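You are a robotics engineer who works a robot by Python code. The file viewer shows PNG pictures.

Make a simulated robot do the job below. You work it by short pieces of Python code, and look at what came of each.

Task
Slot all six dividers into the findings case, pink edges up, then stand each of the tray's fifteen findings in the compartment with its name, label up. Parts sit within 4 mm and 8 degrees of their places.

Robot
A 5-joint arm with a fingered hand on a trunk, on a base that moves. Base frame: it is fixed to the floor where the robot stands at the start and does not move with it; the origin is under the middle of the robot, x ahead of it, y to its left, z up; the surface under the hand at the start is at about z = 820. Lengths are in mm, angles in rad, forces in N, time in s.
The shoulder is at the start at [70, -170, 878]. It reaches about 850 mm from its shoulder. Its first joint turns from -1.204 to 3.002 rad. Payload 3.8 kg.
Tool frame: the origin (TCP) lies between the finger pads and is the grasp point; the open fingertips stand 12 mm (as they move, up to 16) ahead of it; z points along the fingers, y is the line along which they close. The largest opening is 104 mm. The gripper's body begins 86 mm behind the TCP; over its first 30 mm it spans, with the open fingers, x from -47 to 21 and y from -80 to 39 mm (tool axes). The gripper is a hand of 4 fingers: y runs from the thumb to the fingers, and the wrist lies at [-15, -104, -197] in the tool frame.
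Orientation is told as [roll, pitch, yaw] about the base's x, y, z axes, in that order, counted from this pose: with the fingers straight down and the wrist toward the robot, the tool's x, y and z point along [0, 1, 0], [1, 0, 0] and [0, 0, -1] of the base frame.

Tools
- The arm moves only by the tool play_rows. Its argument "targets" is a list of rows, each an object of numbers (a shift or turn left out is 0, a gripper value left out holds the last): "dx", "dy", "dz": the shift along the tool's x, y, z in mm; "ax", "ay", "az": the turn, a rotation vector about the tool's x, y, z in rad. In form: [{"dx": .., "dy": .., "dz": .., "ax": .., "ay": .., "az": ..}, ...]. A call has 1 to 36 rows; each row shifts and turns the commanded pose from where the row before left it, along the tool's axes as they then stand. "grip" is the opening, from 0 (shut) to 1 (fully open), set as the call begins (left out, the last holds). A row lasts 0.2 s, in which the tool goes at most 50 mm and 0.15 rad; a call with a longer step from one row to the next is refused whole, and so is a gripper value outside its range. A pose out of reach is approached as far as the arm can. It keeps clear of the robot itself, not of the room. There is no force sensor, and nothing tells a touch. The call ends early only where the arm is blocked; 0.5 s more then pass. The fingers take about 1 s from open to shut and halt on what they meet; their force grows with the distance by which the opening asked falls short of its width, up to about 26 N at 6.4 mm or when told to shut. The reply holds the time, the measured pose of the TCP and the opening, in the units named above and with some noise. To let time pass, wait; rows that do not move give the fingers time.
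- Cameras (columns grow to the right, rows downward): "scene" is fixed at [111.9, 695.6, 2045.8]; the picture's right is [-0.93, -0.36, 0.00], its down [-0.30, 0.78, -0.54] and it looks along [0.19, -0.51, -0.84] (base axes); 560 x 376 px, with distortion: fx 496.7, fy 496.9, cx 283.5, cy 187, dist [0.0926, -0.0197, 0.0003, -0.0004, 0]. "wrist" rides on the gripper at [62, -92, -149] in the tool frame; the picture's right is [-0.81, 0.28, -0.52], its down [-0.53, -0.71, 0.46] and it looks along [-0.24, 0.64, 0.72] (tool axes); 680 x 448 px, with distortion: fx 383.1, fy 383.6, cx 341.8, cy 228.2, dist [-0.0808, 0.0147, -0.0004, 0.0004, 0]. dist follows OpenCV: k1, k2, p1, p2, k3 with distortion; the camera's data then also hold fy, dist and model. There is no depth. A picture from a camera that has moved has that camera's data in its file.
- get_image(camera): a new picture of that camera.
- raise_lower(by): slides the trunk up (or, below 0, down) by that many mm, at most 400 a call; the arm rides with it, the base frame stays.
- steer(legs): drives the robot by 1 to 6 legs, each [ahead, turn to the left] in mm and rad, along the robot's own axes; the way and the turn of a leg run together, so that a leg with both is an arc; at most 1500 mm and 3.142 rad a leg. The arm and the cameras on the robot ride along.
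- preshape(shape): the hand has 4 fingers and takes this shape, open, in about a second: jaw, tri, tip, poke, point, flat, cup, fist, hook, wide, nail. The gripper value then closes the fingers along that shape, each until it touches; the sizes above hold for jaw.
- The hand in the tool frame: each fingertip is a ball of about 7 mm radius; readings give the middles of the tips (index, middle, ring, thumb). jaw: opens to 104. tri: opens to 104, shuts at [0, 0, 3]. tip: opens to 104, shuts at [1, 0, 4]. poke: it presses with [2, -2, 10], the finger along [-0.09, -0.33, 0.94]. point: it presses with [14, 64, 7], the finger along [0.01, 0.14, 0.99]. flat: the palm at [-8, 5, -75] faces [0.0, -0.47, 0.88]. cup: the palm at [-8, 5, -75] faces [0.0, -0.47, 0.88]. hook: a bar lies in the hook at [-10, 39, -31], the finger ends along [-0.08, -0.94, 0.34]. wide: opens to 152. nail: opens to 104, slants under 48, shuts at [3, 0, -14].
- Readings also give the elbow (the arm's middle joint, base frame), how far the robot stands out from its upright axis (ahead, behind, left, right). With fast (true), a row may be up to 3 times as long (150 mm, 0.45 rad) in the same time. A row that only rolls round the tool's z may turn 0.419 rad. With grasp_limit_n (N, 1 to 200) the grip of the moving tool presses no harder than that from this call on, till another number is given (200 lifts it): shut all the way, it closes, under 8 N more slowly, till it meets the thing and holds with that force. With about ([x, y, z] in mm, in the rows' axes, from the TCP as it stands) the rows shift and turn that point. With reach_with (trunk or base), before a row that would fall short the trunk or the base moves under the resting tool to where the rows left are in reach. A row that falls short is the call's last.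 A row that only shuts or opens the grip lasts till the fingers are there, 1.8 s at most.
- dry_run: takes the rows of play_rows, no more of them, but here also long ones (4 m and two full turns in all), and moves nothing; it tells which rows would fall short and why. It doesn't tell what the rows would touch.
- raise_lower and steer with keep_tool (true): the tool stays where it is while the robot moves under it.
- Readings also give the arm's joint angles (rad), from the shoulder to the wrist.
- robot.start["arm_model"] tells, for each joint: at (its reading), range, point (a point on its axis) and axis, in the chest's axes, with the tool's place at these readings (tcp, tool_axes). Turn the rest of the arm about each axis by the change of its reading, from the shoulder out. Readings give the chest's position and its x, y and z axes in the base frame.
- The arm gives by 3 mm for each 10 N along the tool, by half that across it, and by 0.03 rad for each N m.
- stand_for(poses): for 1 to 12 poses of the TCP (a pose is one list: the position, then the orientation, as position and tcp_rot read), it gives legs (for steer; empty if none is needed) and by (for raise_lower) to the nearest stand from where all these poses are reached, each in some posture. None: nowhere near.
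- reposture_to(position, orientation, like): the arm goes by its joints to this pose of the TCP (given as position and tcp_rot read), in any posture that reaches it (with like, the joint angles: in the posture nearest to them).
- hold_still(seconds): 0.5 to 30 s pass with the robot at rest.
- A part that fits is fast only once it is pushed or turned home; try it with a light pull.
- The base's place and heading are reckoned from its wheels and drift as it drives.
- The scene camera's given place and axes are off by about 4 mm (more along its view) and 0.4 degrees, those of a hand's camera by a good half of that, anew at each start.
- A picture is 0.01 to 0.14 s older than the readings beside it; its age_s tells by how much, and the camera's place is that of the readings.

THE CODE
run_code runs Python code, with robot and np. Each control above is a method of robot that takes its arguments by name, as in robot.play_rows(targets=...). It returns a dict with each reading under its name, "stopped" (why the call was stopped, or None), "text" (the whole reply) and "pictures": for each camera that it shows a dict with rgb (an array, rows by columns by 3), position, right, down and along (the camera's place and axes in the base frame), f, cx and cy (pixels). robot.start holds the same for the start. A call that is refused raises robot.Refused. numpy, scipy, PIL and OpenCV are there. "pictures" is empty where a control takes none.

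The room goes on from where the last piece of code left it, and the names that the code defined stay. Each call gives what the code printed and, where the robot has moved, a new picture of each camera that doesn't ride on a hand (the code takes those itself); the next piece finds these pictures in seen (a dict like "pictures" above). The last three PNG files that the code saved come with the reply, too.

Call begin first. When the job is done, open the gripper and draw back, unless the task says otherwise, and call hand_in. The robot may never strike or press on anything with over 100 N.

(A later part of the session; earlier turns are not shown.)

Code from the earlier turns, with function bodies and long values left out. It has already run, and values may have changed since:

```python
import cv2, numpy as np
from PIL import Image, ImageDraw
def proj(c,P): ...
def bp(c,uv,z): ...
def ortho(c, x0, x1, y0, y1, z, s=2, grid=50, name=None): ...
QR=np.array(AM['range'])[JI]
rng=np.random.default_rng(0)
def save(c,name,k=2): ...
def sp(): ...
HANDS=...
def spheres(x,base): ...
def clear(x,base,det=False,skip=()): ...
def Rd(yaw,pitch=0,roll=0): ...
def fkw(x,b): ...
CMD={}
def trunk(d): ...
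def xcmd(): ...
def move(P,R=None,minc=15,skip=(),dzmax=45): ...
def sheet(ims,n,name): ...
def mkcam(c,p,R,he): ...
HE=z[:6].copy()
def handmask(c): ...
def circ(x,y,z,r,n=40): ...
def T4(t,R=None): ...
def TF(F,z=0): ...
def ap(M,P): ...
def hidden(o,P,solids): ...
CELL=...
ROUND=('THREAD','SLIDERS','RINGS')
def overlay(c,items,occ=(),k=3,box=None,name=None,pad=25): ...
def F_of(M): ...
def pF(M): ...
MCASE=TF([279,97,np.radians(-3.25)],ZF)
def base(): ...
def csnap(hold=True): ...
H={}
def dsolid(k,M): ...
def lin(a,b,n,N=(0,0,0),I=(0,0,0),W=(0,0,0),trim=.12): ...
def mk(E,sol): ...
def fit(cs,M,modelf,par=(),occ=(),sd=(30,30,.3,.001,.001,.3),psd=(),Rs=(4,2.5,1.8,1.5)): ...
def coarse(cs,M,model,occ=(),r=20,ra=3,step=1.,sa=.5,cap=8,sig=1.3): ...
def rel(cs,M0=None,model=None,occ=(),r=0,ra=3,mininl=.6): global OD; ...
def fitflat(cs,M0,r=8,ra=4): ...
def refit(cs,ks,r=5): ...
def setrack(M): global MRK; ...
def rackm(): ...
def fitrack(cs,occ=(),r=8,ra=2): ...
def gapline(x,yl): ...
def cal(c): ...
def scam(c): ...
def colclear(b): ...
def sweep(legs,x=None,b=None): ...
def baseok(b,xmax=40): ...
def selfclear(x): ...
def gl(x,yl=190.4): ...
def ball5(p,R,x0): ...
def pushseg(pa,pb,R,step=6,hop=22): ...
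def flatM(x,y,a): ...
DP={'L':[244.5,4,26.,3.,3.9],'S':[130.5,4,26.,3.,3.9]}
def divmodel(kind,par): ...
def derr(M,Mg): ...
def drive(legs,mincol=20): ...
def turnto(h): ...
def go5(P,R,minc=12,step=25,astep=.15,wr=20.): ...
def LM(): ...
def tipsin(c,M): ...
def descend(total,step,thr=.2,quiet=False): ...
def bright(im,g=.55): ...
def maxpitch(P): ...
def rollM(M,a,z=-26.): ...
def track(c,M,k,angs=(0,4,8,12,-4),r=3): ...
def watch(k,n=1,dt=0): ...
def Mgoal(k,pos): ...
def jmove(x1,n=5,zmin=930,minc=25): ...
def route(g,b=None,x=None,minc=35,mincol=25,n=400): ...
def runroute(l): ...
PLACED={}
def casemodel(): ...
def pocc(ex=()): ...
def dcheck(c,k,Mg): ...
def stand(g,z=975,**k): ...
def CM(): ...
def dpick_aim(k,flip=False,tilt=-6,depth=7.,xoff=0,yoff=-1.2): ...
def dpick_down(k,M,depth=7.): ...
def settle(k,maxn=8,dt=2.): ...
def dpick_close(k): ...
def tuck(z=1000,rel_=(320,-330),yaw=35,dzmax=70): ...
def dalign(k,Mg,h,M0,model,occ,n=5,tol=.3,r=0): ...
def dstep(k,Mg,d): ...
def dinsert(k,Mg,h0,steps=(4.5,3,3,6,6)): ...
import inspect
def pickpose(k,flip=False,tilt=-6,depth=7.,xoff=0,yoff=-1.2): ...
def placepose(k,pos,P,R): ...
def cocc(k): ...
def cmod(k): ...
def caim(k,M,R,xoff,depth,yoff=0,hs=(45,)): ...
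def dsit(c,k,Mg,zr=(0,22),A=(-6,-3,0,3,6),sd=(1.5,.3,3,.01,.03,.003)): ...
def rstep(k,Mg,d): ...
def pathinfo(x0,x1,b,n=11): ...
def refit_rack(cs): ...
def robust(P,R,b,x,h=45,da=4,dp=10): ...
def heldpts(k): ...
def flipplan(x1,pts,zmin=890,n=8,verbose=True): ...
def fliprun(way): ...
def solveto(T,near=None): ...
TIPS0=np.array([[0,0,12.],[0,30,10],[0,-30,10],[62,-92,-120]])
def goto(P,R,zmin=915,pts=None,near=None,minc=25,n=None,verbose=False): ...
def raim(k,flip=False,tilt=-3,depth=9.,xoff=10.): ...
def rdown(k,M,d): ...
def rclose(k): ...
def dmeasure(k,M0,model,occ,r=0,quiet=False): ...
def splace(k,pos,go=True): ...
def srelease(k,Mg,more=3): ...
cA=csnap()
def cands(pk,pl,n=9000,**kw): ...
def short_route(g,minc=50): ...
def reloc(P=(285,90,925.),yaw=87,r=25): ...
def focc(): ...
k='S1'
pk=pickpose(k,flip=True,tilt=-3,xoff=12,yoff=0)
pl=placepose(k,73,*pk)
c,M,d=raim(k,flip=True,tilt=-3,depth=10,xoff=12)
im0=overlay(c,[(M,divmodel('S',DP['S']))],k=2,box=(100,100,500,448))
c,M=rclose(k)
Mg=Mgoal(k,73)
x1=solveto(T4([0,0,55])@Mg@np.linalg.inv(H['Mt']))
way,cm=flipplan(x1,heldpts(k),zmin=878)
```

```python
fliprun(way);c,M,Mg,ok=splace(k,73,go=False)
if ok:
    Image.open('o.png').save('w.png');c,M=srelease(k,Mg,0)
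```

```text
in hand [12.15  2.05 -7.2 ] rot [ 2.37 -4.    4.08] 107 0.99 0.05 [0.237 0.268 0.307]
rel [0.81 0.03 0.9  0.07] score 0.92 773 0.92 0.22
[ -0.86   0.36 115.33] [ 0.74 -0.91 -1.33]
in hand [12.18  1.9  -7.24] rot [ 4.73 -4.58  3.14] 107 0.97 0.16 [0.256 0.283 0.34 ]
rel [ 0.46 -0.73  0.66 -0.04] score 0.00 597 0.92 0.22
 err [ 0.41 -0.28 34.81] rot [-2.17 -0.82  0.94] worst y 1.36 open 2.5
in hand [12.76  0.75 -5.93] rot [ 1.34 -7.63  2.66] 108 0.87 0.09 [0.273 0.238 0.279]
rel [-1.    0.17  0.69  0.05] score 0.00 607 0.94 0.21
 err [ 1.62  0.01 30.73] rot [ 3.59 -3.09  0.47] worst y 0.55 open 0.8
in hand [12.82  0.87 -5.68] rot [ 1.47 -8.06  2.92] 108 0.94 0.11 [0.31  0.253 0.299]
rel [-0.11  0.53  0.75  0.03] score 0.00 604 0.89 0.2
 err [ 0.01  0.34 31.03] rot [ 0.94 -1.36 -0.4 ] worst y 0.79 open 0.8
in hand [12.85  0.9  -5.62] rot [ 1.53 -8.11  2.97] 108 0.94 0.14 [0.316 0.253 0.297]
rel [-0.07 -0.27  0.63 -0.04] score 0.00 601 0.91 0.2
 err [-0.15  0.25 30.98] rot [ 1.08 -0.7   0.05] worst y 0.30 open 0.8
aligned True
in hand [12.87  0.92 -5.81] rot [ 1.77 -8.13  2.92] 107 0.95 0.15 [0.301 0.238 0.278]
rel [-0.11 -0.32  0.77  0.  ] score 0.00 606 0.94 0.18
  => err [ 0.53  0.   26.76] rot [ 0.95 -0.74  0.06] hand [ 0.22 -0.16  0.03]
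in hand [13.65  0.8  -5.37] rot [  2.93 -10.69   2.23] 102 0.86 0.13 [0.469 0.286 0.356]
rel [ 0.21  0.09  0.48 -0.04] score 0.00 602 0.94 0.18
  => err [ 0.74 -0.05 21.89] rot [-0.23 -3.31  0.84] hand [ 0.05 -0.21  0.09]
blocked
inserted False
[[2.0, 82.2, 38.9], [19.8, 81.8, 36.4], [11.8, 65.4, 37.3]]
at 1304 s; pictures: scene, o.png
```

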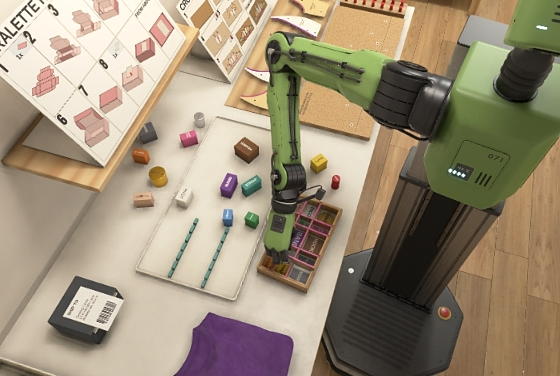

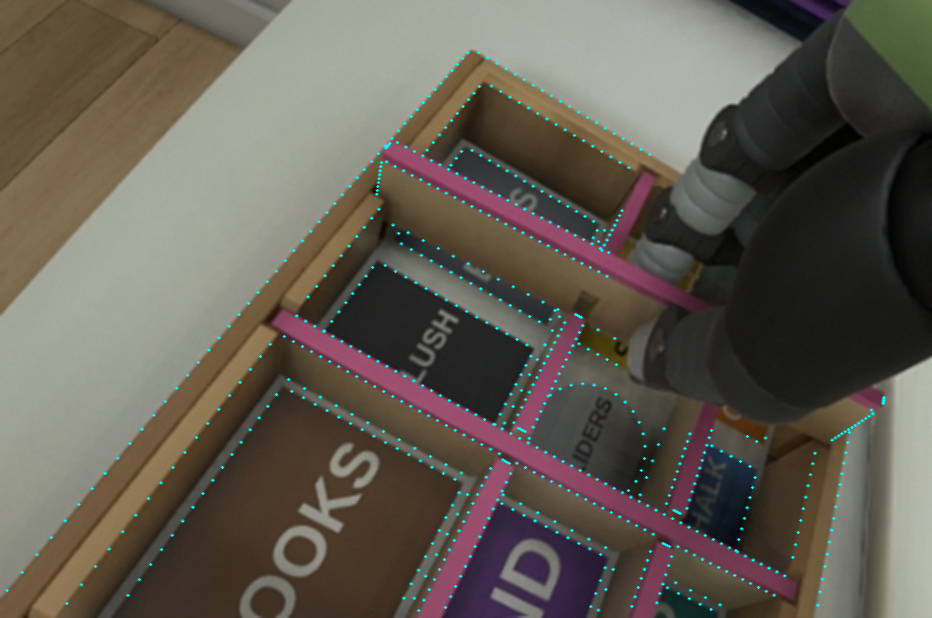

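```python
trunk(6);c,M,ok=dalign(k,Mg@T4([-.3,0,0]),29.5,MCASE,CM(),[],n=5,tol=.35);print(ok);bc,rv=derr(M,Mg)
if ok or (abs(bc[0])<.6 and abs(bc[1])+abs(rv[2])*1.14<1.3):
    c,M,ok=dinsert(k,Mg,bc[2],steps=(4,4,5,4,3));print('inserted',ok)
overlay(c,[(M,divmodel('S',DP['S'])),(MCASE,CM())],occ=[dsolid(k,M)]+cocc(k),k=2,name='w.png');print(tipsin(c,MCASE)[[0,1,3]].tolist())
if ok: c,M=srelease(k,Mg,0)
```

```text
in hand [13.68  1.   -4.91] rot [  2.77 -11.34   2.75] 106 0.91 0.15 [0.357 0.226 0.28 ]
rel [ 0.19 -0.35  0.84  0.01] score 0.00 599 0.91 0.18
 err [ 0.47 -0.13 27.31] rot [-0.19 -3.93  0.3 ] worst y 0.47 open 0.9
in hand [13.74  1.04 -4.79] rot [  2.8  -11.49   2.81] 109 0.94 0.09 [0.361 0.21  0.24 ]
rel [-0.24  0.33  0.33  0.02] score 0.00 610 0.89 0.2
 err [ 0.41 -0.66 30.21] rot [-0.21 -0.13 -0.22] worst y 0.91 open 0.9
in hand [13.82  1.09 -4.72] rot [  2.84 -11.66   2.91] 109 0.94 0.08 [0.36  0.204 0.243]
rel [-0.05 -0.3   0.38 -0.05] score 0.00 610 0.88 0.2
 err [ 0.57  0.09 29.24] rot [-0.25 -0.28 -0.33] worst y 0.46 open 0.9
in hand [13.81  1.1  -4.63] rot [  2.77 -11.68   2.95] 110 0.95 0.06 [0.357 0.198 0.231]
rel [0.54 0.51 0.39 0.01] score 0.00 604 0.88 0.2
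 err [ 0.09  0.73 29.14] rot [-0.39  0.19  0.14] worst y 0.89 open 0.9
in hand [13.67  1.08 -4.79] rot [  2.92 -11.34   2.71] 108 0.91 0.12 [0.363 0.215 0.246]
rel [ 0.39  0.01  0.14 -0.02] score 0.00 609 0.89 0.19
 err [-0.07 -0.45 29.66] rot [-0.47  0.52  0.37] worst y 0.87 open 0.9
False
in hand [13.47  0.82 -5.51] rot [  2.57 -11.11   2.25] 106 0.92 0.17 [0.382 0.253 0.338]
rel [-0.82  0.    0.77  0.08] score 0.00 609 0.88 0.18
  => err [ 0.13 -0.58 26.39] rot [-0.1   0.8   0.83] hand [-0.01  0.18  0.22]
in hand [13.53  1.02 -4.9 ] rot [  2.74 -11.07   2.48] 99 0.92 0.15 [0.414 0.244 0.292]
rel [ 0.06 -0.09  0.69 -0.06] score 0.00 610 0.89 0.18
  => err [ 0.21 -0.42 21.58] rot [-0.28  0.79  0.61] hand [-0.01  0.18  0.22]
in hand [13.79  0.94 -4.96] rot [  2.87 -11.27   2.56] 96 0.93 0.15 [0.479 0.277 0.321]
rel [ 0.44  0.26  1.02 -0.01] score 0.00 608 0.9 0.19
  => err [-0.12 -0.57 16.6 ] rot [-0.43  0.59  0.54] hand [-0.01  0.18  0.22]
in hand [14.78  0.21 -5.89] rot [  4.64 -11.47   2.64] 90 0.91 0.14 [0.541 0.299 0.358]
rel [ 0.01 -0.5   0.67  0.04] score 0.00 604 0.9 0.21
  => err [-1.12 -1.95 13.74] rot [-2.11  0.27  0.59] hand [-0.01  0.18  0.22]
in hand [13.66  0.31 -5.75] rot [  2.38 -11.59   2.51] 87 0.93 0.09 [0.55  0.3   0.345]
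rel [-0.36  0.14  0.93  0.06] score 0.00 588 0.91 0.19
  => err [ 0.43 -1.06 10.55] rot [0.21 0.18 0.47] hand [0.1  0.18 0.22]
inserted True
[[2.6, 81.5, 27.0], [20.1, 81.0, 23.2], [12.7, 64.1, 25.2]]
rel [ 0.18  0.25  0.92 -0.03] score 0.00 638 0.84 0.16
S1 sits [ 0.61 -0.76  2.39] [-1.43 -0.3   0.01] 0.71 106
at 1322 s; pictures: scene, w.png, o.png
```

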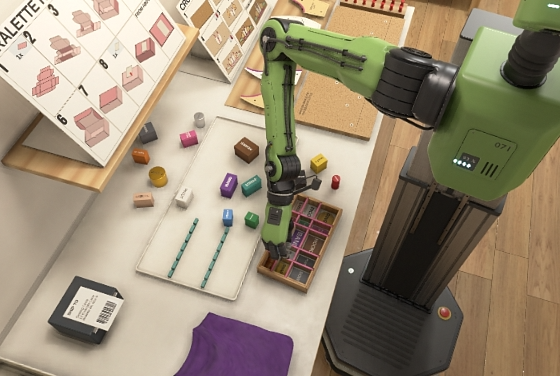

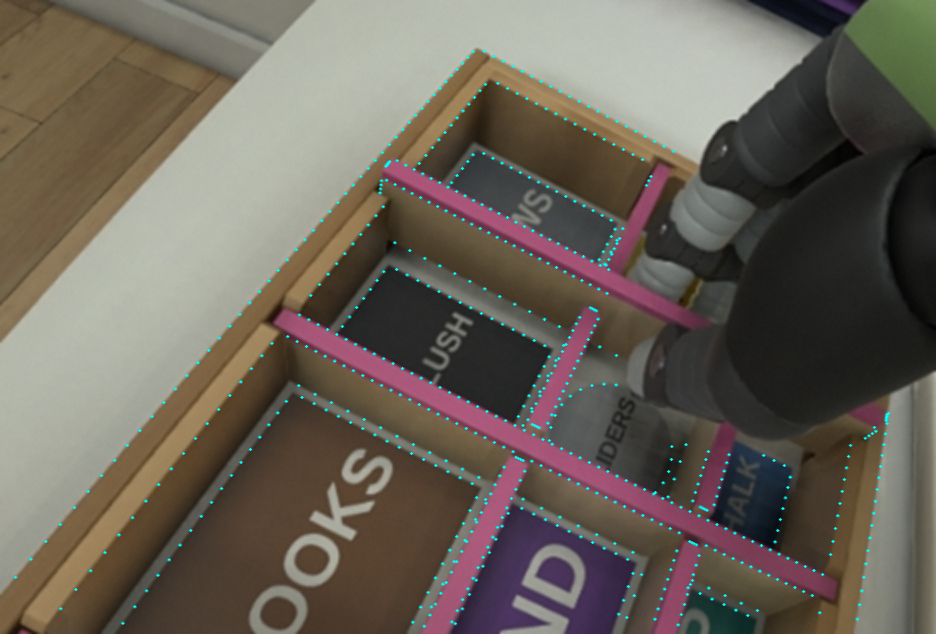

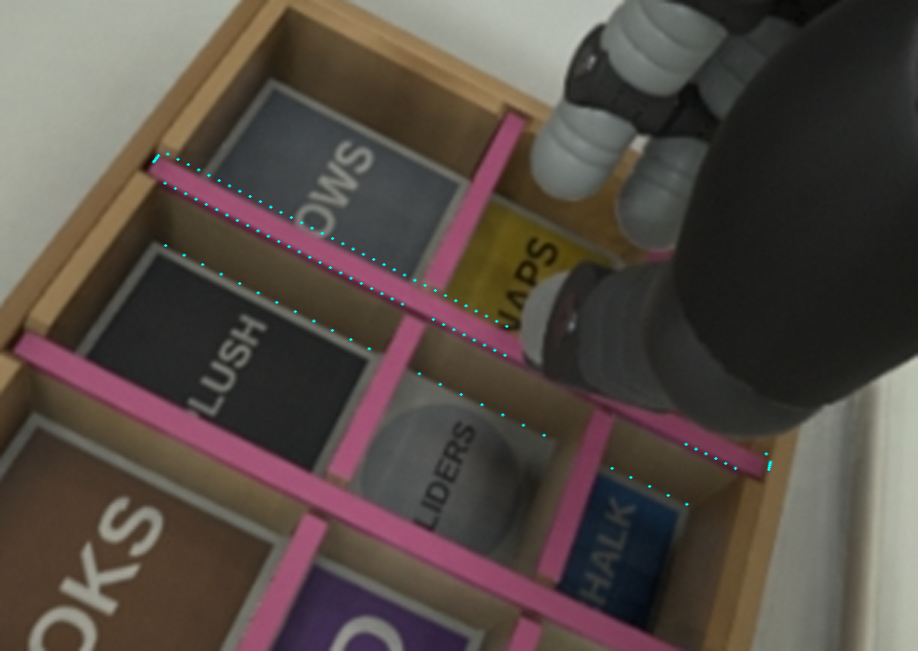

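```python
PLACED['S1']=Mg;trunk(25);SV=[]
move(np.array([400,110,930.]),Rd(85),dzmax=60);c=rel([csnap()],MCASE,CM(),r=4,ra=.5)[0];SV.append(c);save(c,'w.png',2)
for kk in PLACED:
    M,_,inf=fit([c],PLACED[kk],divmodel(kk[0],DP[kk[0]]),occ=cocc(kk),sd=(.7,.3,3,.01,.03,.003),Rs=(3,2,1.5));print(kk,*[a.round(2) for a in derr(M,PLACED[kk])],inf['inl'],inf['n'])
print(CELL)
```

```text
Traceback (most recent call last):
  File "code152", line 2, in <module>
    move(np.array([400,110,930.]),Rd(85),dzmax=60);c=rel([csnap()],MCASE,CM(),r=4,ra=.5)[0];SV.append(c);save(c,'w.png',2)
    ~~~~^^^^^^^^^^^^^^^^^^^^^^^^^^^^^^^^^^^^^^^^^^
  File "code14", line 58, in move
    way=plan(P,R,dzmax=dzmax); c,zmin=checkway(way,skip=skip)
  File "code14", line 38, in plan
    if e>.3 or np.abs(x[:5]-xs[-1][:5]).max()>.3: raise RuntimeError('no path at t=%.2f e=%.1f %s'%(t,e,x))
                                                  ^^^^^^^^^^^^^^^^^^^^^^^^^^^^^^^^^^^^^^^^^^^^^^^^^^^^^^^^^
RuntimeError: no path at t=0.83 e=5.5 [  -0.948    0.937    1.737   -0.117    0.94  1486.   ]
at 1322 s; pictures: scene
```

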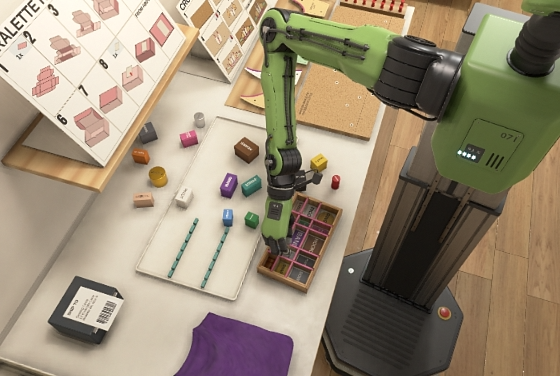

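```python
move(np.array([385,90,925.]),Rd(100),dzmax=60);c=rel([csnap()],MCASE,CM(),r=4,ra=.5)[0];SV.append(c);save(c,'w.png',2)
for kk in PLACED:
    M,_,inf=fit([c],PLACED[kk],divmodel(kk[0],DP[kk[0]]),occ=cocc(kk),sd=(.7,.3,3,.01,.03,.003),Rs=(3,2,1.5));print(kk,*[a.round(2) for a in derr(M,PLACED[kk])],inf['inl'],inf['n'])
print(CELL)
```

```text
rel [ 0.04 -0.28  0.28 -0.05] score 0.92 1598 0.83 0.21
L2 [ 0.06 -0.22  0.2 ] [-0.44 -0.4  -0.03] 0.75 231
L1 [ 0.06 -0.27 -0.01] [-0.55 -0.44 -0.05] 0.97 266
S2 [-0.05 -0.11  0.14] [-0.36  0.14  0.01] 0.97 97
S4 [ 0.08 -0.05 -0.07] [-0.24 -0.16  0.01] 0.6 134
S3 [-0.02  0.05  0.19] [ 0.15  0.03 -0.  ] 0.84 134
S1 [0.06 0.09 0.27] [ 0.18 -0.12 -0.  ] 0.74 134
{'CLASPS': (np.float64(48.0), np.float64(97.0), 24, 40), 'CHALK': (np.float64(48.0), np.float64(53.0), 24, 32), 'STRAP': (np.float64(48.0), np.float64(0.0), 24, 58), 'THREAD': (np.float64(48.0), np.float64(-49.0), 24, 24), 'LABELS': (np.float64(48.0), np.float64(-93.0), 24, 48), 'SNAPS': (np.float64(12.0), np.float64(97.0), 32, 40), 'SLIDERS': (np.float64(12.0), np.float64(53.0), 32, 32), 'BAND': (np.float64(12.0), np.float64(0.0), 32, 58), 'NEEDLES': (np.float64(12.0), np.float64(-49.0), 32, 24), 'PICOT': (np.float64(12.0), np.float64(-93.0), 32, 48), 'BOWS': (np.float64(-36.0), np.float64(97.0), 48, 40), 'PLUSH': (np.float64(-36.0), np.float64(53.0), 48, 32), 'HOOKS': (np.float64(-36.0), np.float64(0.0), 48, 58), 'FOLD': (np.float64(-36.0), np.float64(-49.0), 48, 24), 'RINGS': (np.float64(-36.0), np.float64(-93.0), 48, 48)}
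at 1327 s; pictures: scene, w.png
```

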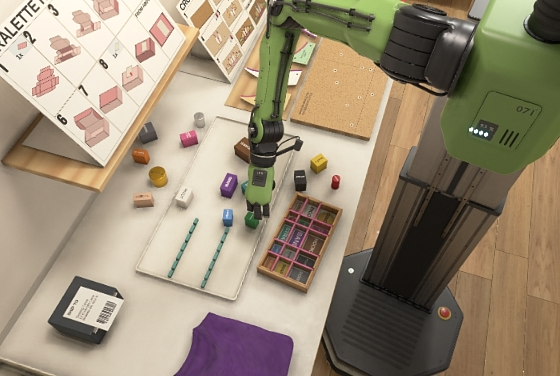

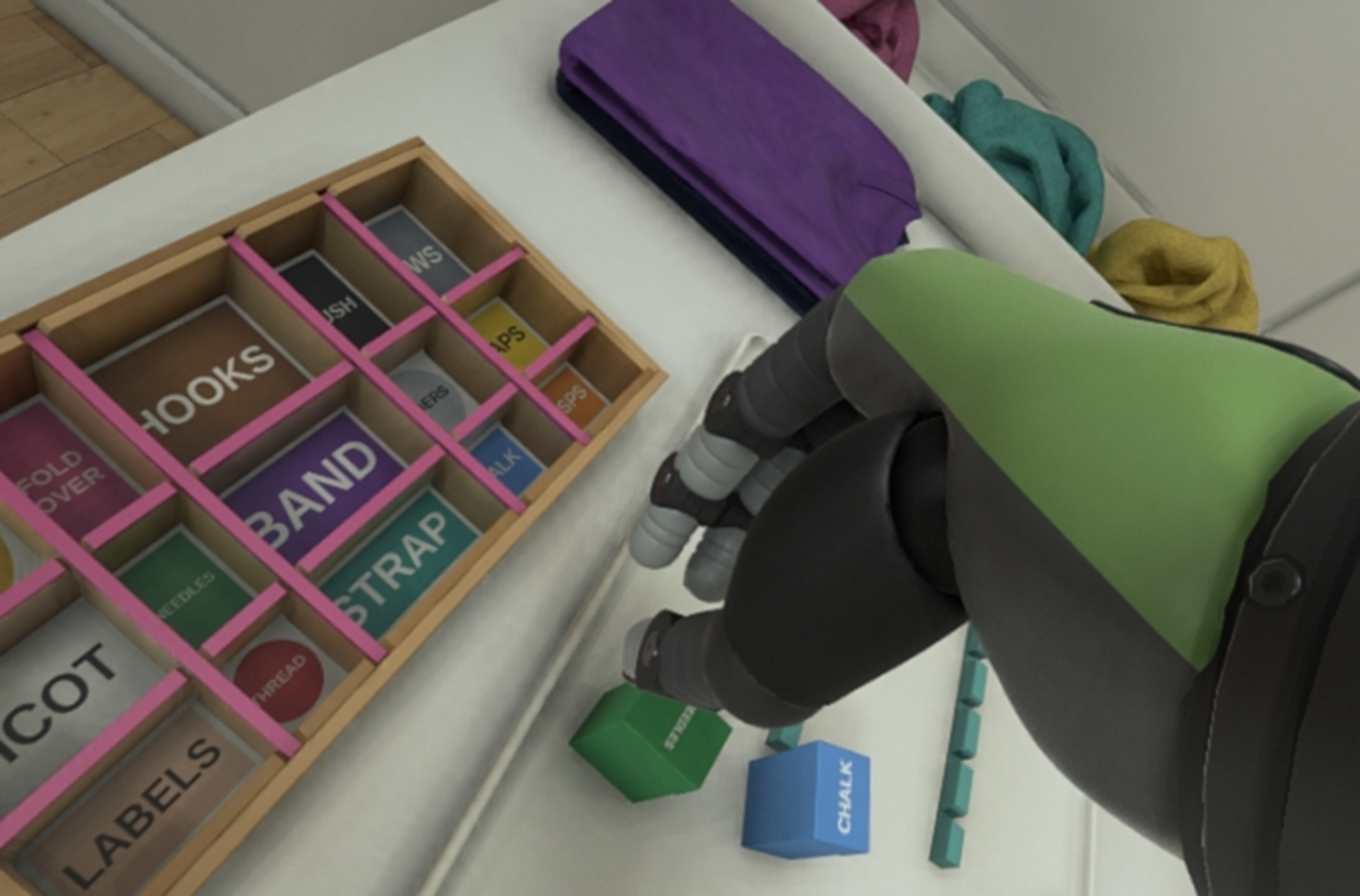

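```python
ROUGH=dict(PICOT=(635,96),BAND=(535,14),STRAP=(478,-6),HOOKS=(540,-119),CHALK=(495,116),NEEDLES=(432,98),LABELS=(740,140),RINGS=(745,57),CLASPS=(820,15),BOWS=(845,-65),FOLD=(727,-109),SLIDERS=(725,-175),PLUSH=(350,-75),SNAPS=(318,-152),THREAD=(255,-105))
HM=SV[0]['hm'].copy();HMD=cv2.dilate(HM.astype(np.uint8),np.ones((41,41),np.uint8))>0;C0=SV[0]
def camof(x,b=None):
    P,R=fkw(x,base() if b is None else b);return mkcam({k_:v for k_,v in C0.items() if k_ in('f','fy','cx','cy','dist','model','rgb')},P,R,HE)
def inview(cam,Q,m=45):
    d=(Q-cam['position'])@cam['along'];uv=proj(cam,Q);ok=(d>50)&(d/np.linalg.norm(Q-cam['position'],axis=1)>.6)&(uv[:,0]>m)&(uv[:,0]<680-m)&(uv[:,1]>m)&(uv[:,1]<448-m)
    ok[ok]=~HMD[uv[ok,1].astype(int),uv[ok,0].astype(int)];return ok
def handlow(x,b=None):
    L=spheres(x,base() if b is None else b);return min((L[:,2]-L[:,3]).min(),fkw(x,base() if b is None else b)[0][2]-12)
def findlook(names,az=None,n=2500,zmin=905,el=45):
    Q=np.array([[*ROUGH[k_],845] for k_ in names]);x0=xcmd();b=base();best=(-1e9,None)
    for i in range(n):
        x=(x0+rng.normal(0,1,6)*[.35,.5,.5,.6,.7,100]) if best[1] is None or i<n//2 else best[1]+rng.normal(0,1,6)*[.06,.06,.06,.08,.1,15]
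        if (x[:5]<QR[:,0]+.05).any() or (x[:5]>QR[:,1]-.05).any() or not 1000<x[5]<1480: continue
        cam=camof(x,b);ok=inview(cam,Q)
        if not ok.any(): continue
        D=cam['position']-Q;d=np.linalg.norm(D,axis=1);e=np.degrees(np.arcsin(D[:,2]/d))
        s=(ok*(1+300/d-((e-el)/35)**2)).sum()-.05*np.abs(x[:5]-x0[:5]).sum()
        if az is not None: s+=ok.sum()*.5*np.cos(np.arctan2(D[:,1].mean(),D[:,0].mean())-np.radians(az))
        if s<=best[0] or handlow(x,b)<zmin or clear(x,b)<45 or selfclear(x)<40: continue
        best=(s,x)
    x=best[1];cam=camof(x,b);print('look',x.round(2),cam['position'].round(),inview(cam,Q));return x
def gox(x1,zmin=900,minc=25,pts=None):
    x0=xcmd();n=int(max(1,np.ceil(np.abs(x1-x0)[:5].max()/.35)));b=base();X=[x0+(x1-x0)*t for t in np.linspace(0,1,n+1)];way=[];z=x0[5]
    def low(x):
        P,R=fkw(x,b);return min(handlow(x,b),1e9 if pts is None else (P+pts@R.T)[:,2].min())
    for a,e in zip(X[:-1],X[1:]):
        S=[np.r_[(a+(e-a)*t)[:5],0] for t in np.linspace(0,1,5)];lo=zmin-min(low(s) for s in S);want=max(lo,(a[5]+e[5])/2 if abs((a[5]+e[5])/2-z)>60 else z)
        for zz in (want,lo+20,lo):
            if zz<=1485 and min(min(clear(s+[0,0,0,0,0,zz],b),selfclear(s+[0,0,0,0,0,zz])) for s in S)>=minc: z=zz;break
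        else: raise RuntimeError('gox blocked lo %.0f'%lo)
        way.append(np.r_[e[:5],z])
    fliprun(way);trunk(x1[5]-CMD['zc'])
ims=[]
for names,az in ((['PLUSH','SNAPS','THREAD'],None),(['BAND','STRAP','HOOKS'],None),(['PICOT','LABELS','RINGS','CLASPS'],None),(['BOWS','FOLD','SLIDERS','CLASPS'],None)):
    x=findlook(names,az);gox(x);c=csnap();SV.append(c);ims.append(c['rgb'])
sheet(ims,2,'w.png')
```

```text
Traceback (most recent call last):
  File "code154", line 36, in <module>
    x=findlook(names,az);gox(x);c=csnap();SV.append(c);ims.append(c['rgb'])
  File "code154", line 22, in findlook
    x=best[1];cam=camof(x,b);print('look',x.round(2),cam['position'].round(),inview(cam,Q));return x
                  ~~~~~^^^^^
  File "code154", line 4, in camof
    P,R=fkw(x,base() if b is None else b);return mkcam({k_:v for k_,v in C0.items() if k_ in('f','fy','cx','cy','dist','model','rgb')},P,R,HE)
        ~~~^^^^^^^^^^^^^^^^^^^^^^^^^^^^^^
  File "code10", line 16, in fkw
    p,R=fk(x[:5]);B=Rz(b[2]);return B@p+[b[0],b[1],x[5]],B@R
           ~^^^^
TypeError: 'NoneType' object is not subscriptable
at 1327 s; pictures: none, as the robot has not moved
```

```python
print(HANDS,handlow(xcmd()),clear(xcmd(),base()),selfclear(xcmd()));cam=camof(xcmd());print(inview(cam,np.array([[*v,845] for v in ROUGH.values()])),HMD.mean(),C0.keys());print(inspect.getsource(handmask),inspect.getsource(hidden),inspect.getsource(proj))
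```

```text
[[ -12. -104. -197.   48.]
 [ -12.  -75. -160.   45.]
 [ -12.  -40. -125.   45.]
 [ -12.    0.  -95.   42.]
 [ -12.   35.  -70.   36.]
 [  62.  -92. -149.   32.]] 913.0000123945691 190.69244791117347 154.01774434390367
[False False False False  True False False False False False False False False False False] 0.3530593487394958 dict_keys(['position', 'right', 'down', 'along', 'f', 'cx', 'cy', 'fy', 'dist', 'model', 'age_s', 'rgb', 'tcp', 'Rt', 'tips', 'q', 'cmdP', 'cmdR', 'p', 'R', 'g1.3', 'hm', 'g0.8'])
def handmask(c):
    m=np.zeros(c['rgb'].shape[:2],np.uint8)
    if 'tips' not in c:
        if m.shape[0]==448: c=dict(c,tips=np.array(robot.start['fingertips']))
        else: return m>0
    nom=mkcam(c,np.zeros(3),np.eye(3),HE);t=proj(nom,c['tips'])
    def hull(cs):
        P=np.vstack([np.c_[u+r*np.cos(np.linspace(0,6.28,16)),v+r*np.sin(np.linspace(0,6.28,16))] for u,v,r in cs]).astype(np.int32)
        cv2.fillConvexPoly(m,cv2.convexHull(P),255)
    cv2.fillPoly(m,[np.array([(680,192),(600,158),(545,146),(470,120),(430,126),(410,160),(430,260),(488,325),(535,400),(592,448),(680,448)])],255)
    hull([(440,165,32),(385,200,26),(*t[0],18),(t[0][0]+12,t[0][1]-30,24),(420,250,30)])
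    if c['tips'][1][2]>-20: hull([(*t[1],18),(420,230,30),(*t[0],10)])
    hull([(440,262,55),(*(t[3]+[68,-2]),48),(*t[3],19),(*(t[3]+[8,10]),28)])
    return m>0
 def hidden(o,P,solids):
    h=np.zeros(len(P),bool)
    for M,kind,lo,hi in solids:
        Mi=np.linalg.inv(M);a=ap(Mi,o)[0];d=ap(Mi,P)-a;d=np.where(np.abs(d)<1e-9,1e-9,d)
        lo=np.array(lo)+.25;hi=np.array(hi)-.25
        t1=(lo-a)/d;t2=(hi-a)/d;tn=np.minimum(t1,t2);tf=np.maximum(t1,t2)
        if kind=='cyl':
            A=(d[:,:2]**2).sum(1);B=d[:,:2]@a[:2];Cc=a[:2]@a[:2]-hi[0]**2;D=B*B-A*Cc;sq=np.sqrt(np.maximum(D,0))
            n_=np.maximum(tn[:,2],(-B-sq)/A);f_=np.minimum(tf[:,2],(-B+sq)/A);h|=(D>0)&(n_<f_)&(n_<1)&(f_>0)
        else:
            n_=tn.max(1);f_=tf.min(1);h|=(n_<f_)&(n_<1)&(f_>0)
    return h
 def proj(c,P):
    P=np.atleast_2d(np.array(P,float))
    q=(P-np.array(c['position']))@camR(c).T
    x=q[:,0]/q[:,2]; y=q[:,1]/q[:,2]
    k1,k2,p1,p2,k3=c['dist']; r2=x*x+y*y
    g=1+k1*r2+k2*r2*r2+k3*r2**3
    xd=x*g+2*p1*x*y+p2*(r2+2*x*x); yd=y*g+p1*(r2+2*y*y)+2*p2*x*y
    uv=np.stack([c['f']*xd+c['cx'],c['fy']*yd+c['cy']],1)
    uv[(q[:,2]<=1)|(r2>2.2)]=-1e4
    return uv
at 1327 s; pictures: none, as the robot has not moved
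```

```python
ims=[]
for names,az in ((['BAND','STRAP','HOOKS'],None),(['PICOT','LABELS','RINGS','CLASPS'],None),(['BOWS','FOLD','SLIDERS','CLASPS'],None)):
    try:
        x=findlook(names,az,n=5000)
    except TypeError: print('none',names);continue
    gox(x);c=csnap();SV.append(c);ims.append(c['rgb'])
sheet(ims,2,'w.png')
```

```text
look [  -0.91    1.02    1.71   -1.43    0.86 1402.57] [412.  15. 961.] [ True  True  True]
look [  -0.6     1.18    1.24   -0.77    0.39 1355.67] [572.  83. 961.] [ True  True  True  True]
look [  -0.82    1.08    0.88   -0.85    1.55 1369.49] [638. -50. 942.] [ True  True  True False]
at 1348 s; pictures: scene, w.png
```

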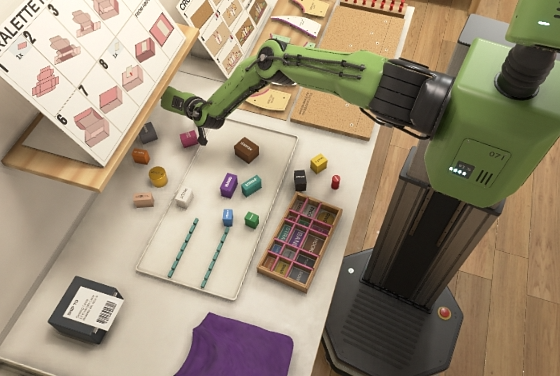

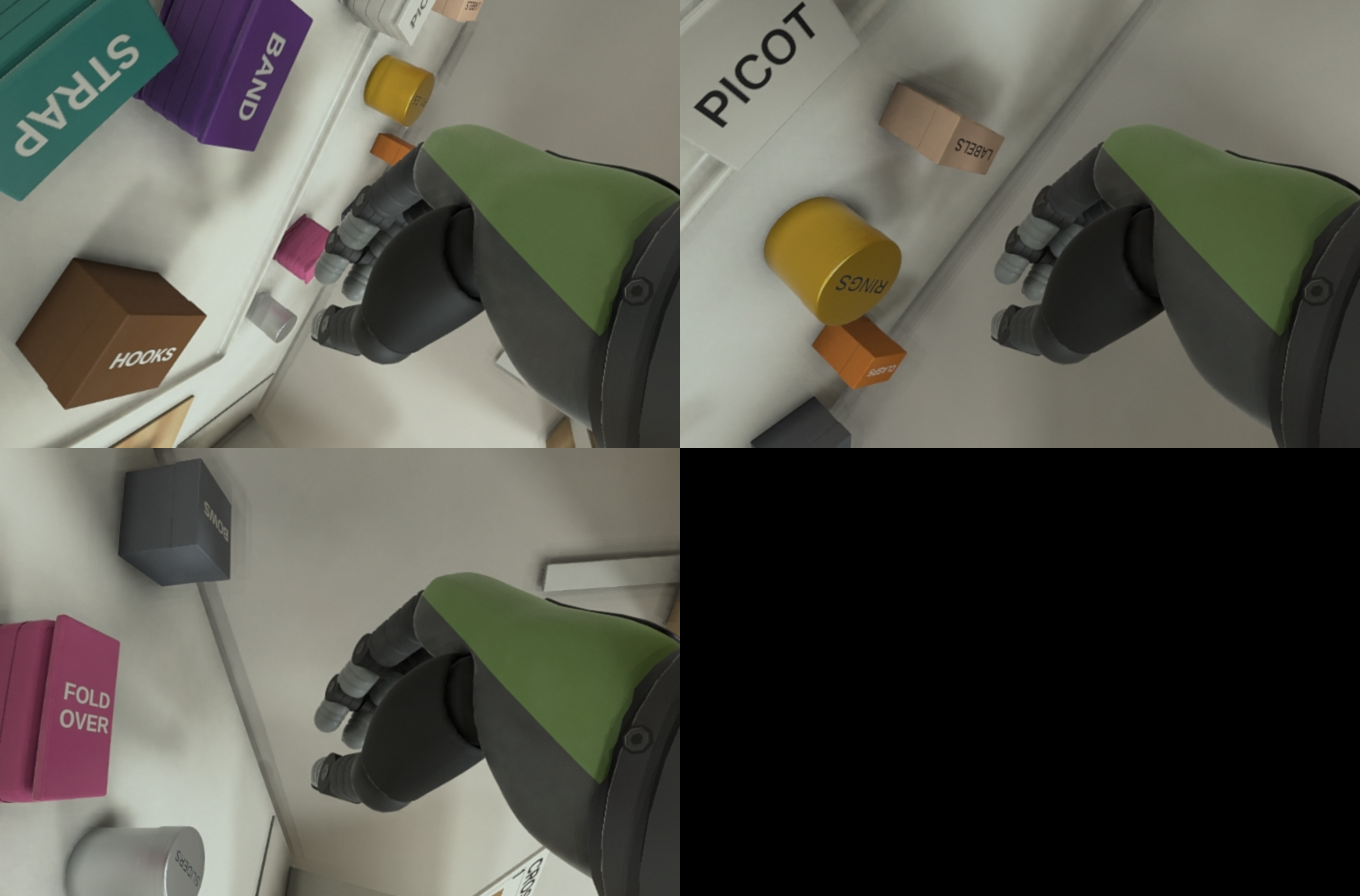

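```python
x=xcmd();xa=np.array([-0.82,1.3,1.0,0.,1.2,1330.]);print(fkw(xa,base())[0],handlow(xa),clear(xa,base()))
x1=solveto(T4([560,-60,925],Rd(85,-10)),near=xa);print(x1.round(2),clear(x1,base()));gox(x1);c=csnap();SV.append(c);ims=[c['rgb']]
x1=solveto(T4([520,20,935],Rd(70,-15)),near=xa);print(x1.round(2),clear(x1,base()));gox(x1);c=csnap();SV.append(c);ims.append(c['rgb']);sheet(ims,2,'w.png')
```

```text
[749.064  99.11  868.478] 856.4783954797701 32.251338846967556
Traceback (most recent call last):
  File "code157", line 2, in <module>
    x1=solveto(T4([560,-60,925],Rd(85,-10)),near=xa);print(x1.round(2),clear(x1,base()));gox(x1);c=csnap();SV.append(c);ims=[c['rgb']]
  File "code133", line 22, in solveto
    if not X: raise RuntimeError('no ik')
              ^^^^^^^^^^^^^^^^^^^^^^^^^^^
RuntimeError: no ik
at 1348 s; pictures: none, as the robot has not moved
```

```python
def findlook(names,az=None,n=4000,zmin=915,el=50,maxtilt=35,x0=None,dist=220):
    Q=np.array([[*ROUGH[k_],845] for k_ in names]);xc=xcmd();x0=xc if x0 is None else x0;b=base();best=(-1e9,None)
    for i in range(n):
        x=(x0+rng.normal(0,1,6)*[.35,.5,.5,.6,.7,100]) if best[1] is None or i<n*.7 else best[1]+rng.normal(0,1,6)*[.06,.06,.06,.08,.1,15]
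        if (x[:5]<QR[:,0]+.05).any() or (x[:5]>QR[:,1]-.05).any(): continue
        P,R=fkw(x,b)
        if -R[2,2]<np.cos(np.radians(maxtilt)): continue
        if P[2]<zmin+12: x[5]+=zmin+13-P[2]
        if not 1000<x[5]<1480: continue
        cam=camof(x,b);ok=inview(cam,Q)
        if not ok.any(): continue
        D=cam['position']-Q;d=np.linalg.norm(D,axis=1);e=np.degrees(np.arcsin(D[:,2]/d))
        s=(ok*(2+np.minimum(dist/d,1)-((e-el)/45)**2)).sum()-.05*np.abs(x[:5]-xc[:5]).sum()
        if az is not None: s+=ok.sum()*.5*np.cos(np.arctan2(D[:,1].mean(),D[:,0].mean())-np.radians(az))
        if s<=best[0] or handlow(x,b)<zmin or clear(x,b)<45 or selfclear(x)<40: continue
        best=(s,x)
    x=best[1];cam=camof(x,b);print('look',x.round(2),fkw(x,b)[0].round(),cam['position'].round(),inview(cam,Q));return x
xa=np.array([-.9,1.1,1.5,-.3,1.1,1400.]);ims=[]
for names in (['BAND','STRAP','CHALK','NEEDLES','PICOT'],['BAND','STRAP','HOOKS']):
    try: x=findlook(names,x0=xa,n=6000)
    except TypeError: print('none');continue
    gox(x);c=csnap();SV.append(c);ims.append(c['rgb'])
sheet(ims,2,'w.png')
```

```text
look [  -0.95    1.15    1.18    0.54    0.02 1459.83] [574.  90. 928.] [ 544.  -59. 1035.] [ True  True  True  True  True]
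look [  -1.04    0.95    0.99    0.96   -0.12 1475.98] [511. -31. 928.] [ 508. -189. 1026.] [ True  True  True]
at 1362 s; pictures: scene, w.png
```

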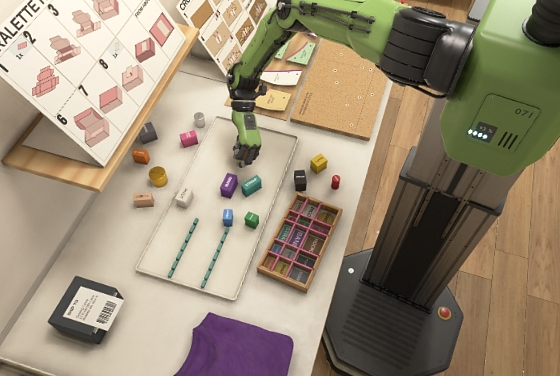

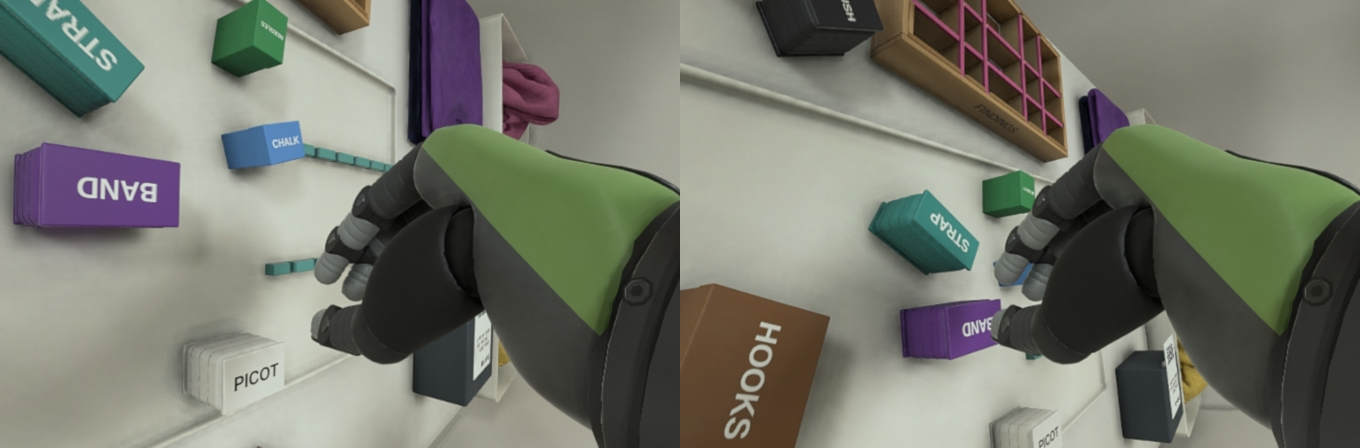

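```python
def fmod(name,par):
    w,l,h=par
    if name in ROUND:
        r=w/2;a=circ(0,0,0,r,48);b=circ(0,0,-h,r,36);return (np.vstack([a[0],b[0]]),np.vstack([a[1],b[1]]),[('cyl',(-r,-r,-h),(r,r,0))])
    q=[(w/2,l/2),(-w/2,l/2),(-w/2,-l/2),(w/2,-l/2)];E=[]
    for i in range(4):
        a,b=q[i],q[(i+1)%4];E.append(lin((*a,0),(*b,0),16,trim=.08));E.append(lin((*a,-h),(*b,-h),8,trim=.1))
        if name not in CARDS: E.append(lin((*a,0),(*a,-h),10,trim=.08))
    return mk(E,[('box',(-w/2,-l/2,-h),(w/2,l/2,0))])
CARDS=('BAND','STRAP','PICOT','FOLD','PLUSH')
FP={n:np.array([CELL[n][2],CELL[n][3],42.]) for n in CELL};FM={}
def fsolid(n,M=None): return (FM[n] if M is None else M,*fmod(n,FP[n])[2][0])
def focc(ex=()): return [fsolid(n) for n in FM if n not in ex]
def viewsof(n,cs,P=None):
    P=np.array([[*ROUGH[n],850.]]) if P is None else np.atleast_2d(P);out=[]
    for c in cs:
        uv=proj(c,P)[0];Hh,W=c['rgb'].shape[:2]
        if 'hm' not in c: c['hm']=handmask(c)
        if 0<uv[0]<W and 0<uv[1]<Hh and not c['hm'][int(uv[1]),int(uv[0])]: out.append(c)
    return out
def ffit(n,cs,M,free=True,sd=(5,5,4,.002,.002,.1),Rs=(6,4,2.5,1.5)):
    if n in ROUND:
        M,p,inf=fit(cs,M,lambda p:fmod(n,(p[0],p[0],p[1])),FP[n][[0,2]],occ=focc([n]),sd=sd[:5]+(.001,),psd=(3,4) if free else (.01,.01),Rs=Rs);p=np.array([p[0],p[0],p[1]])
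    else: M,p,inf=fit(cs,M,lambda p:fmod(n,p),FP[n],occ=focc([n]),sd=sd,psd=(3,3,4) if free else (.01,.01,.01),Rs=Rs)
    return M,p,inf
def fshow(items,name,k=2,n=6,sz=130):
    T=[]
    for c,nm in items:
        u,v=proj(c,ap(FM[nm],[0,0,-20]))[0];d=np.linalg.norm(FM[nm][:3,3]-c['position']);r=int(np.clip(c['f']*52/d,20,150))
        im=np.zeros((448+400,680+400,3),np.uint8);full_=overlay(c,[(FM[nm],fmod(nm,FP[nm]))],occ=focc([nm]),k=2,box=(0,0,c['rgb'].shape[1],c['rgb'].shape[0]))
        pad=cv2.copyMakeBorder(full_,400,400,400,400,cv2.BORDER_CONSTANT);t=pad[int(2*(v-r))+400:int(2*(v+r))+400,int(2*(u-r))+400:int(2*(u+r))+400]
        t=cv2.resize(t,(2*sz,2*sz),interpolation=cv2.INTER_AREA);cv2.putText(t,nm,(3,14),0,.5,(255,0,0),1,cv2.LINE_AA);T.append(t)
    sheet(T,n,name)
SC=scam(sp());ALL=SV+[cA,SC];items=[]
for n in ['PICOT','BAND','STRAP','HOOKS','CHALK','NEEDLES','LABELS','RINGS','CLASPS','BOWS','FOLD','SLIDERS']:
    cs=viewsof(n,ALL);best=None
    for top in (858,864,870):
        FP[n][2]=top-821;M,s=coarse(cs,T4([*ROUGH[n],top]),fmod(n,FP[n]),r=16,ra=0 if n in ROUND else 90,step=2,sa=6,sig=1.3)
        if best is None or s>best[0]: best=(s,M,top)
    FP[n][2]=best[2]-821;M,p,inf=ffit(n,cs,best[1]);FM[n]=M;FP[n]=p;print(n,len(cs),'%.2f'%best[0],pF(M).round(1),p.round(1),inf['inl'],inf['n'])
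    cs.sort(key=lambda c:np.linalg.norm(M[:3,3]-c['position']));items+=[(c,n) for c in cs[:2]]
fshow(items,'o.png')
```

```text
PICOT 4 0.37 [635.9  93.6 858.5  90.7] [32.4 42.  35.9] 0.57 241
BAND 4 0.59 [528.6  13.  866.6   1.2] [33.1 57.  40.4] 0.72 280
STRAP 4 0.62 [468.2  -8.2 865.6 -30.8] [24.  56.7 40.1] 0.62 237
HOOKS 3 0.45 [ 532.8 -122.2  867.4   71.1] [47.  57.5 46.3] 0.64 266
CHALK 4 0.69 [488.8 110.9 866.9  19.3] [23.7 31.7 40.4] 0.85 429
NEEDLES 5 0.66 [424.4  94.4 867.2  -5.3] [31.4 23.3 40.9] 0.86 440
LABELS 3 0.50 [733.3 140.2 861.6 -64.1] [23.3 46.8 41.8] 0.66 263
RINGS 3 0.66 [733.7  56.3 861.8  -0. ] [46.  46.  41.3] 0.75 201
CLASPS 2 0.59 [815.1  10.6 862.6 -80.7] [22.7 37.8 41.4] 0.7 210
BOWS 3 0.49 [844.3 -75.3 862.2  48.3] [46.4 38.5 41.3] 0.63 251
FOLD 2 0.69 [ 716.2 -101.2  860.6   44.6] [47.2 25.1 35.3] 0.77 145
SLIDERS 3 0.59 [ 720.2 -182.4  861.1   -0. ] [30.8 30.8 38.3] 0.65 182
at 1362 s; pictures: o.png
```

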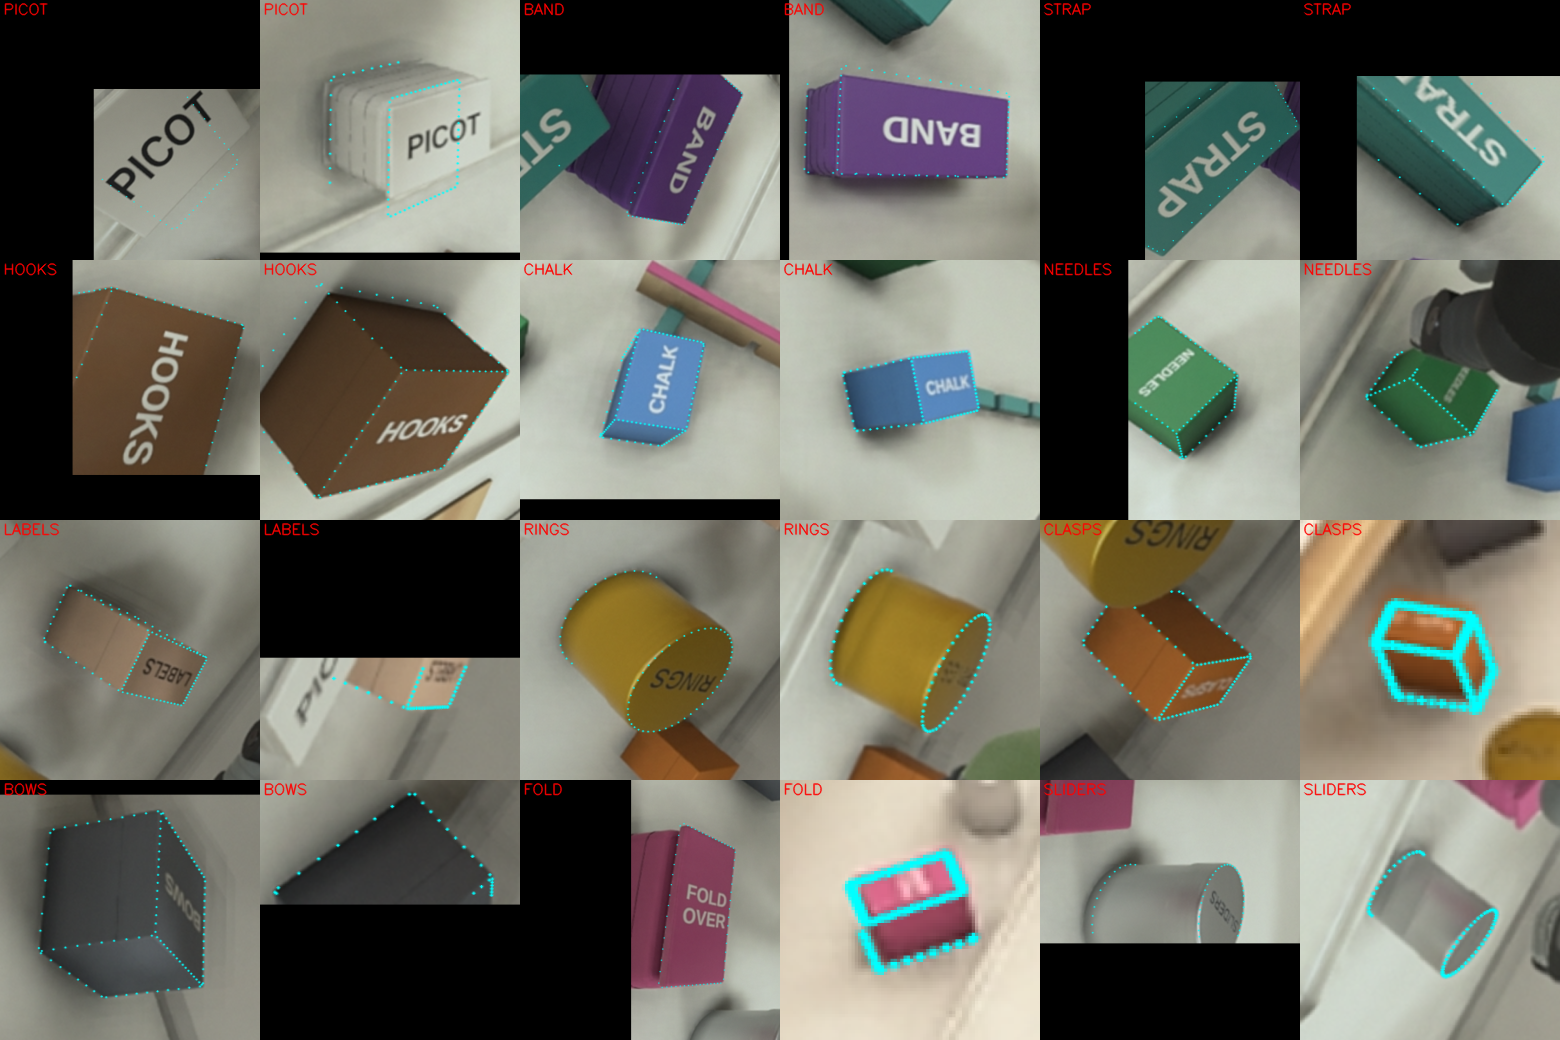

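```python
for n in CELL: FP[n]=np.array([CELL[n][2]-.7,CELL[n][3]-.7,40.7])
ONTRAY=('PICOT','BAND','STRAP','HOOKS','CHALK','NEEDLES');items=[]
for n in list(FM):
    cs=viewsof(n,ALL);f=F_of(FM[n]);M=TF(f,867 if n in ONTRAY else 861.5)
    if n=='PICOT':
        Q=bp(SV[4],[(222,365),(284,345),(283,385),(222,414)],867) if 0 else np.vstack([bp(SV[4],uv,867) for uv in [(222,365),(284,345),(283,385),(222,414)]]);print(Q.round(1));d=Q[1]-Q[0]+Q[2]-Q[3]
        M=TF((*Q.mean(0)[:2],np.arctan2(d[1],d[0])-np.pi/2),867)
    M,p,inf=ffit(n,cs,M,free=False,sd=(5,5,1.5,.002,.002,.1));FM[n]=M;print(n,pF(M).round(1),inf['inl'],inf['n'])
    cs.sort(key=lambda c:np.linalg.norm(M[:3,3]-c['position']));items+=[(c,n) for c in cs[:2] if n in ('PICOT','BAND','STRAP','HOOKS','FOLD','BOWS')]
fshow(items,'o.png')
sheet([ortho(SV[i],700,960,-300,250,820,s=1.4,grid=20) for i in (1,2,3)]+[ortho(SC,700,960,-300,250,820,s=1.4,grid=20)],2,'w.png');Image.fromarray(bright(cv2.resize(SV[3]['rgb'],None,fx=2,fy=2,interpolation=cv2.INTER_CUBIC),.7)).save('s.png')
```

```text
[[617.6  70.2 867. ]
 [616.3 117.6 867. ]
 [642.2 117.9 867. ]
 [644.9  71.  867. ]]
PICOT [629.8  94.5 867.1   1.4] 0.7 243
BAND [529.7  13.2 866.6   1.4] 0.71 272
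STRAP [468.7  -9.2 866.8 -31.1] 0.86 240
HOOKS [ 532.7 -122.2  867.4   71.1] 0.68 266
CHALK [488.7 110.7 867.2  19.1] 0.85 428
NEEDLES [424.4  94.4 867.2  -5.2] 0.86 439
LABELS [733.5 140.3 861.5 -64.1] 0.64 262
RINGS [734.4  56.2 861.1  -0. ] 0.63 201
CLASPS [817.    9.8 861.6 -81.1] 0.57 211
BOWS [844.5 -75.3 862.   48.2] 0.56 251
FOLD [ 717.  -102.   860.4   44.8] 0.71 145
SLIDERS [ 719.3 -181.5  861.5    0. ] 0.67 182
at 1362 s; pictures: o.png, w.png, s.png
```

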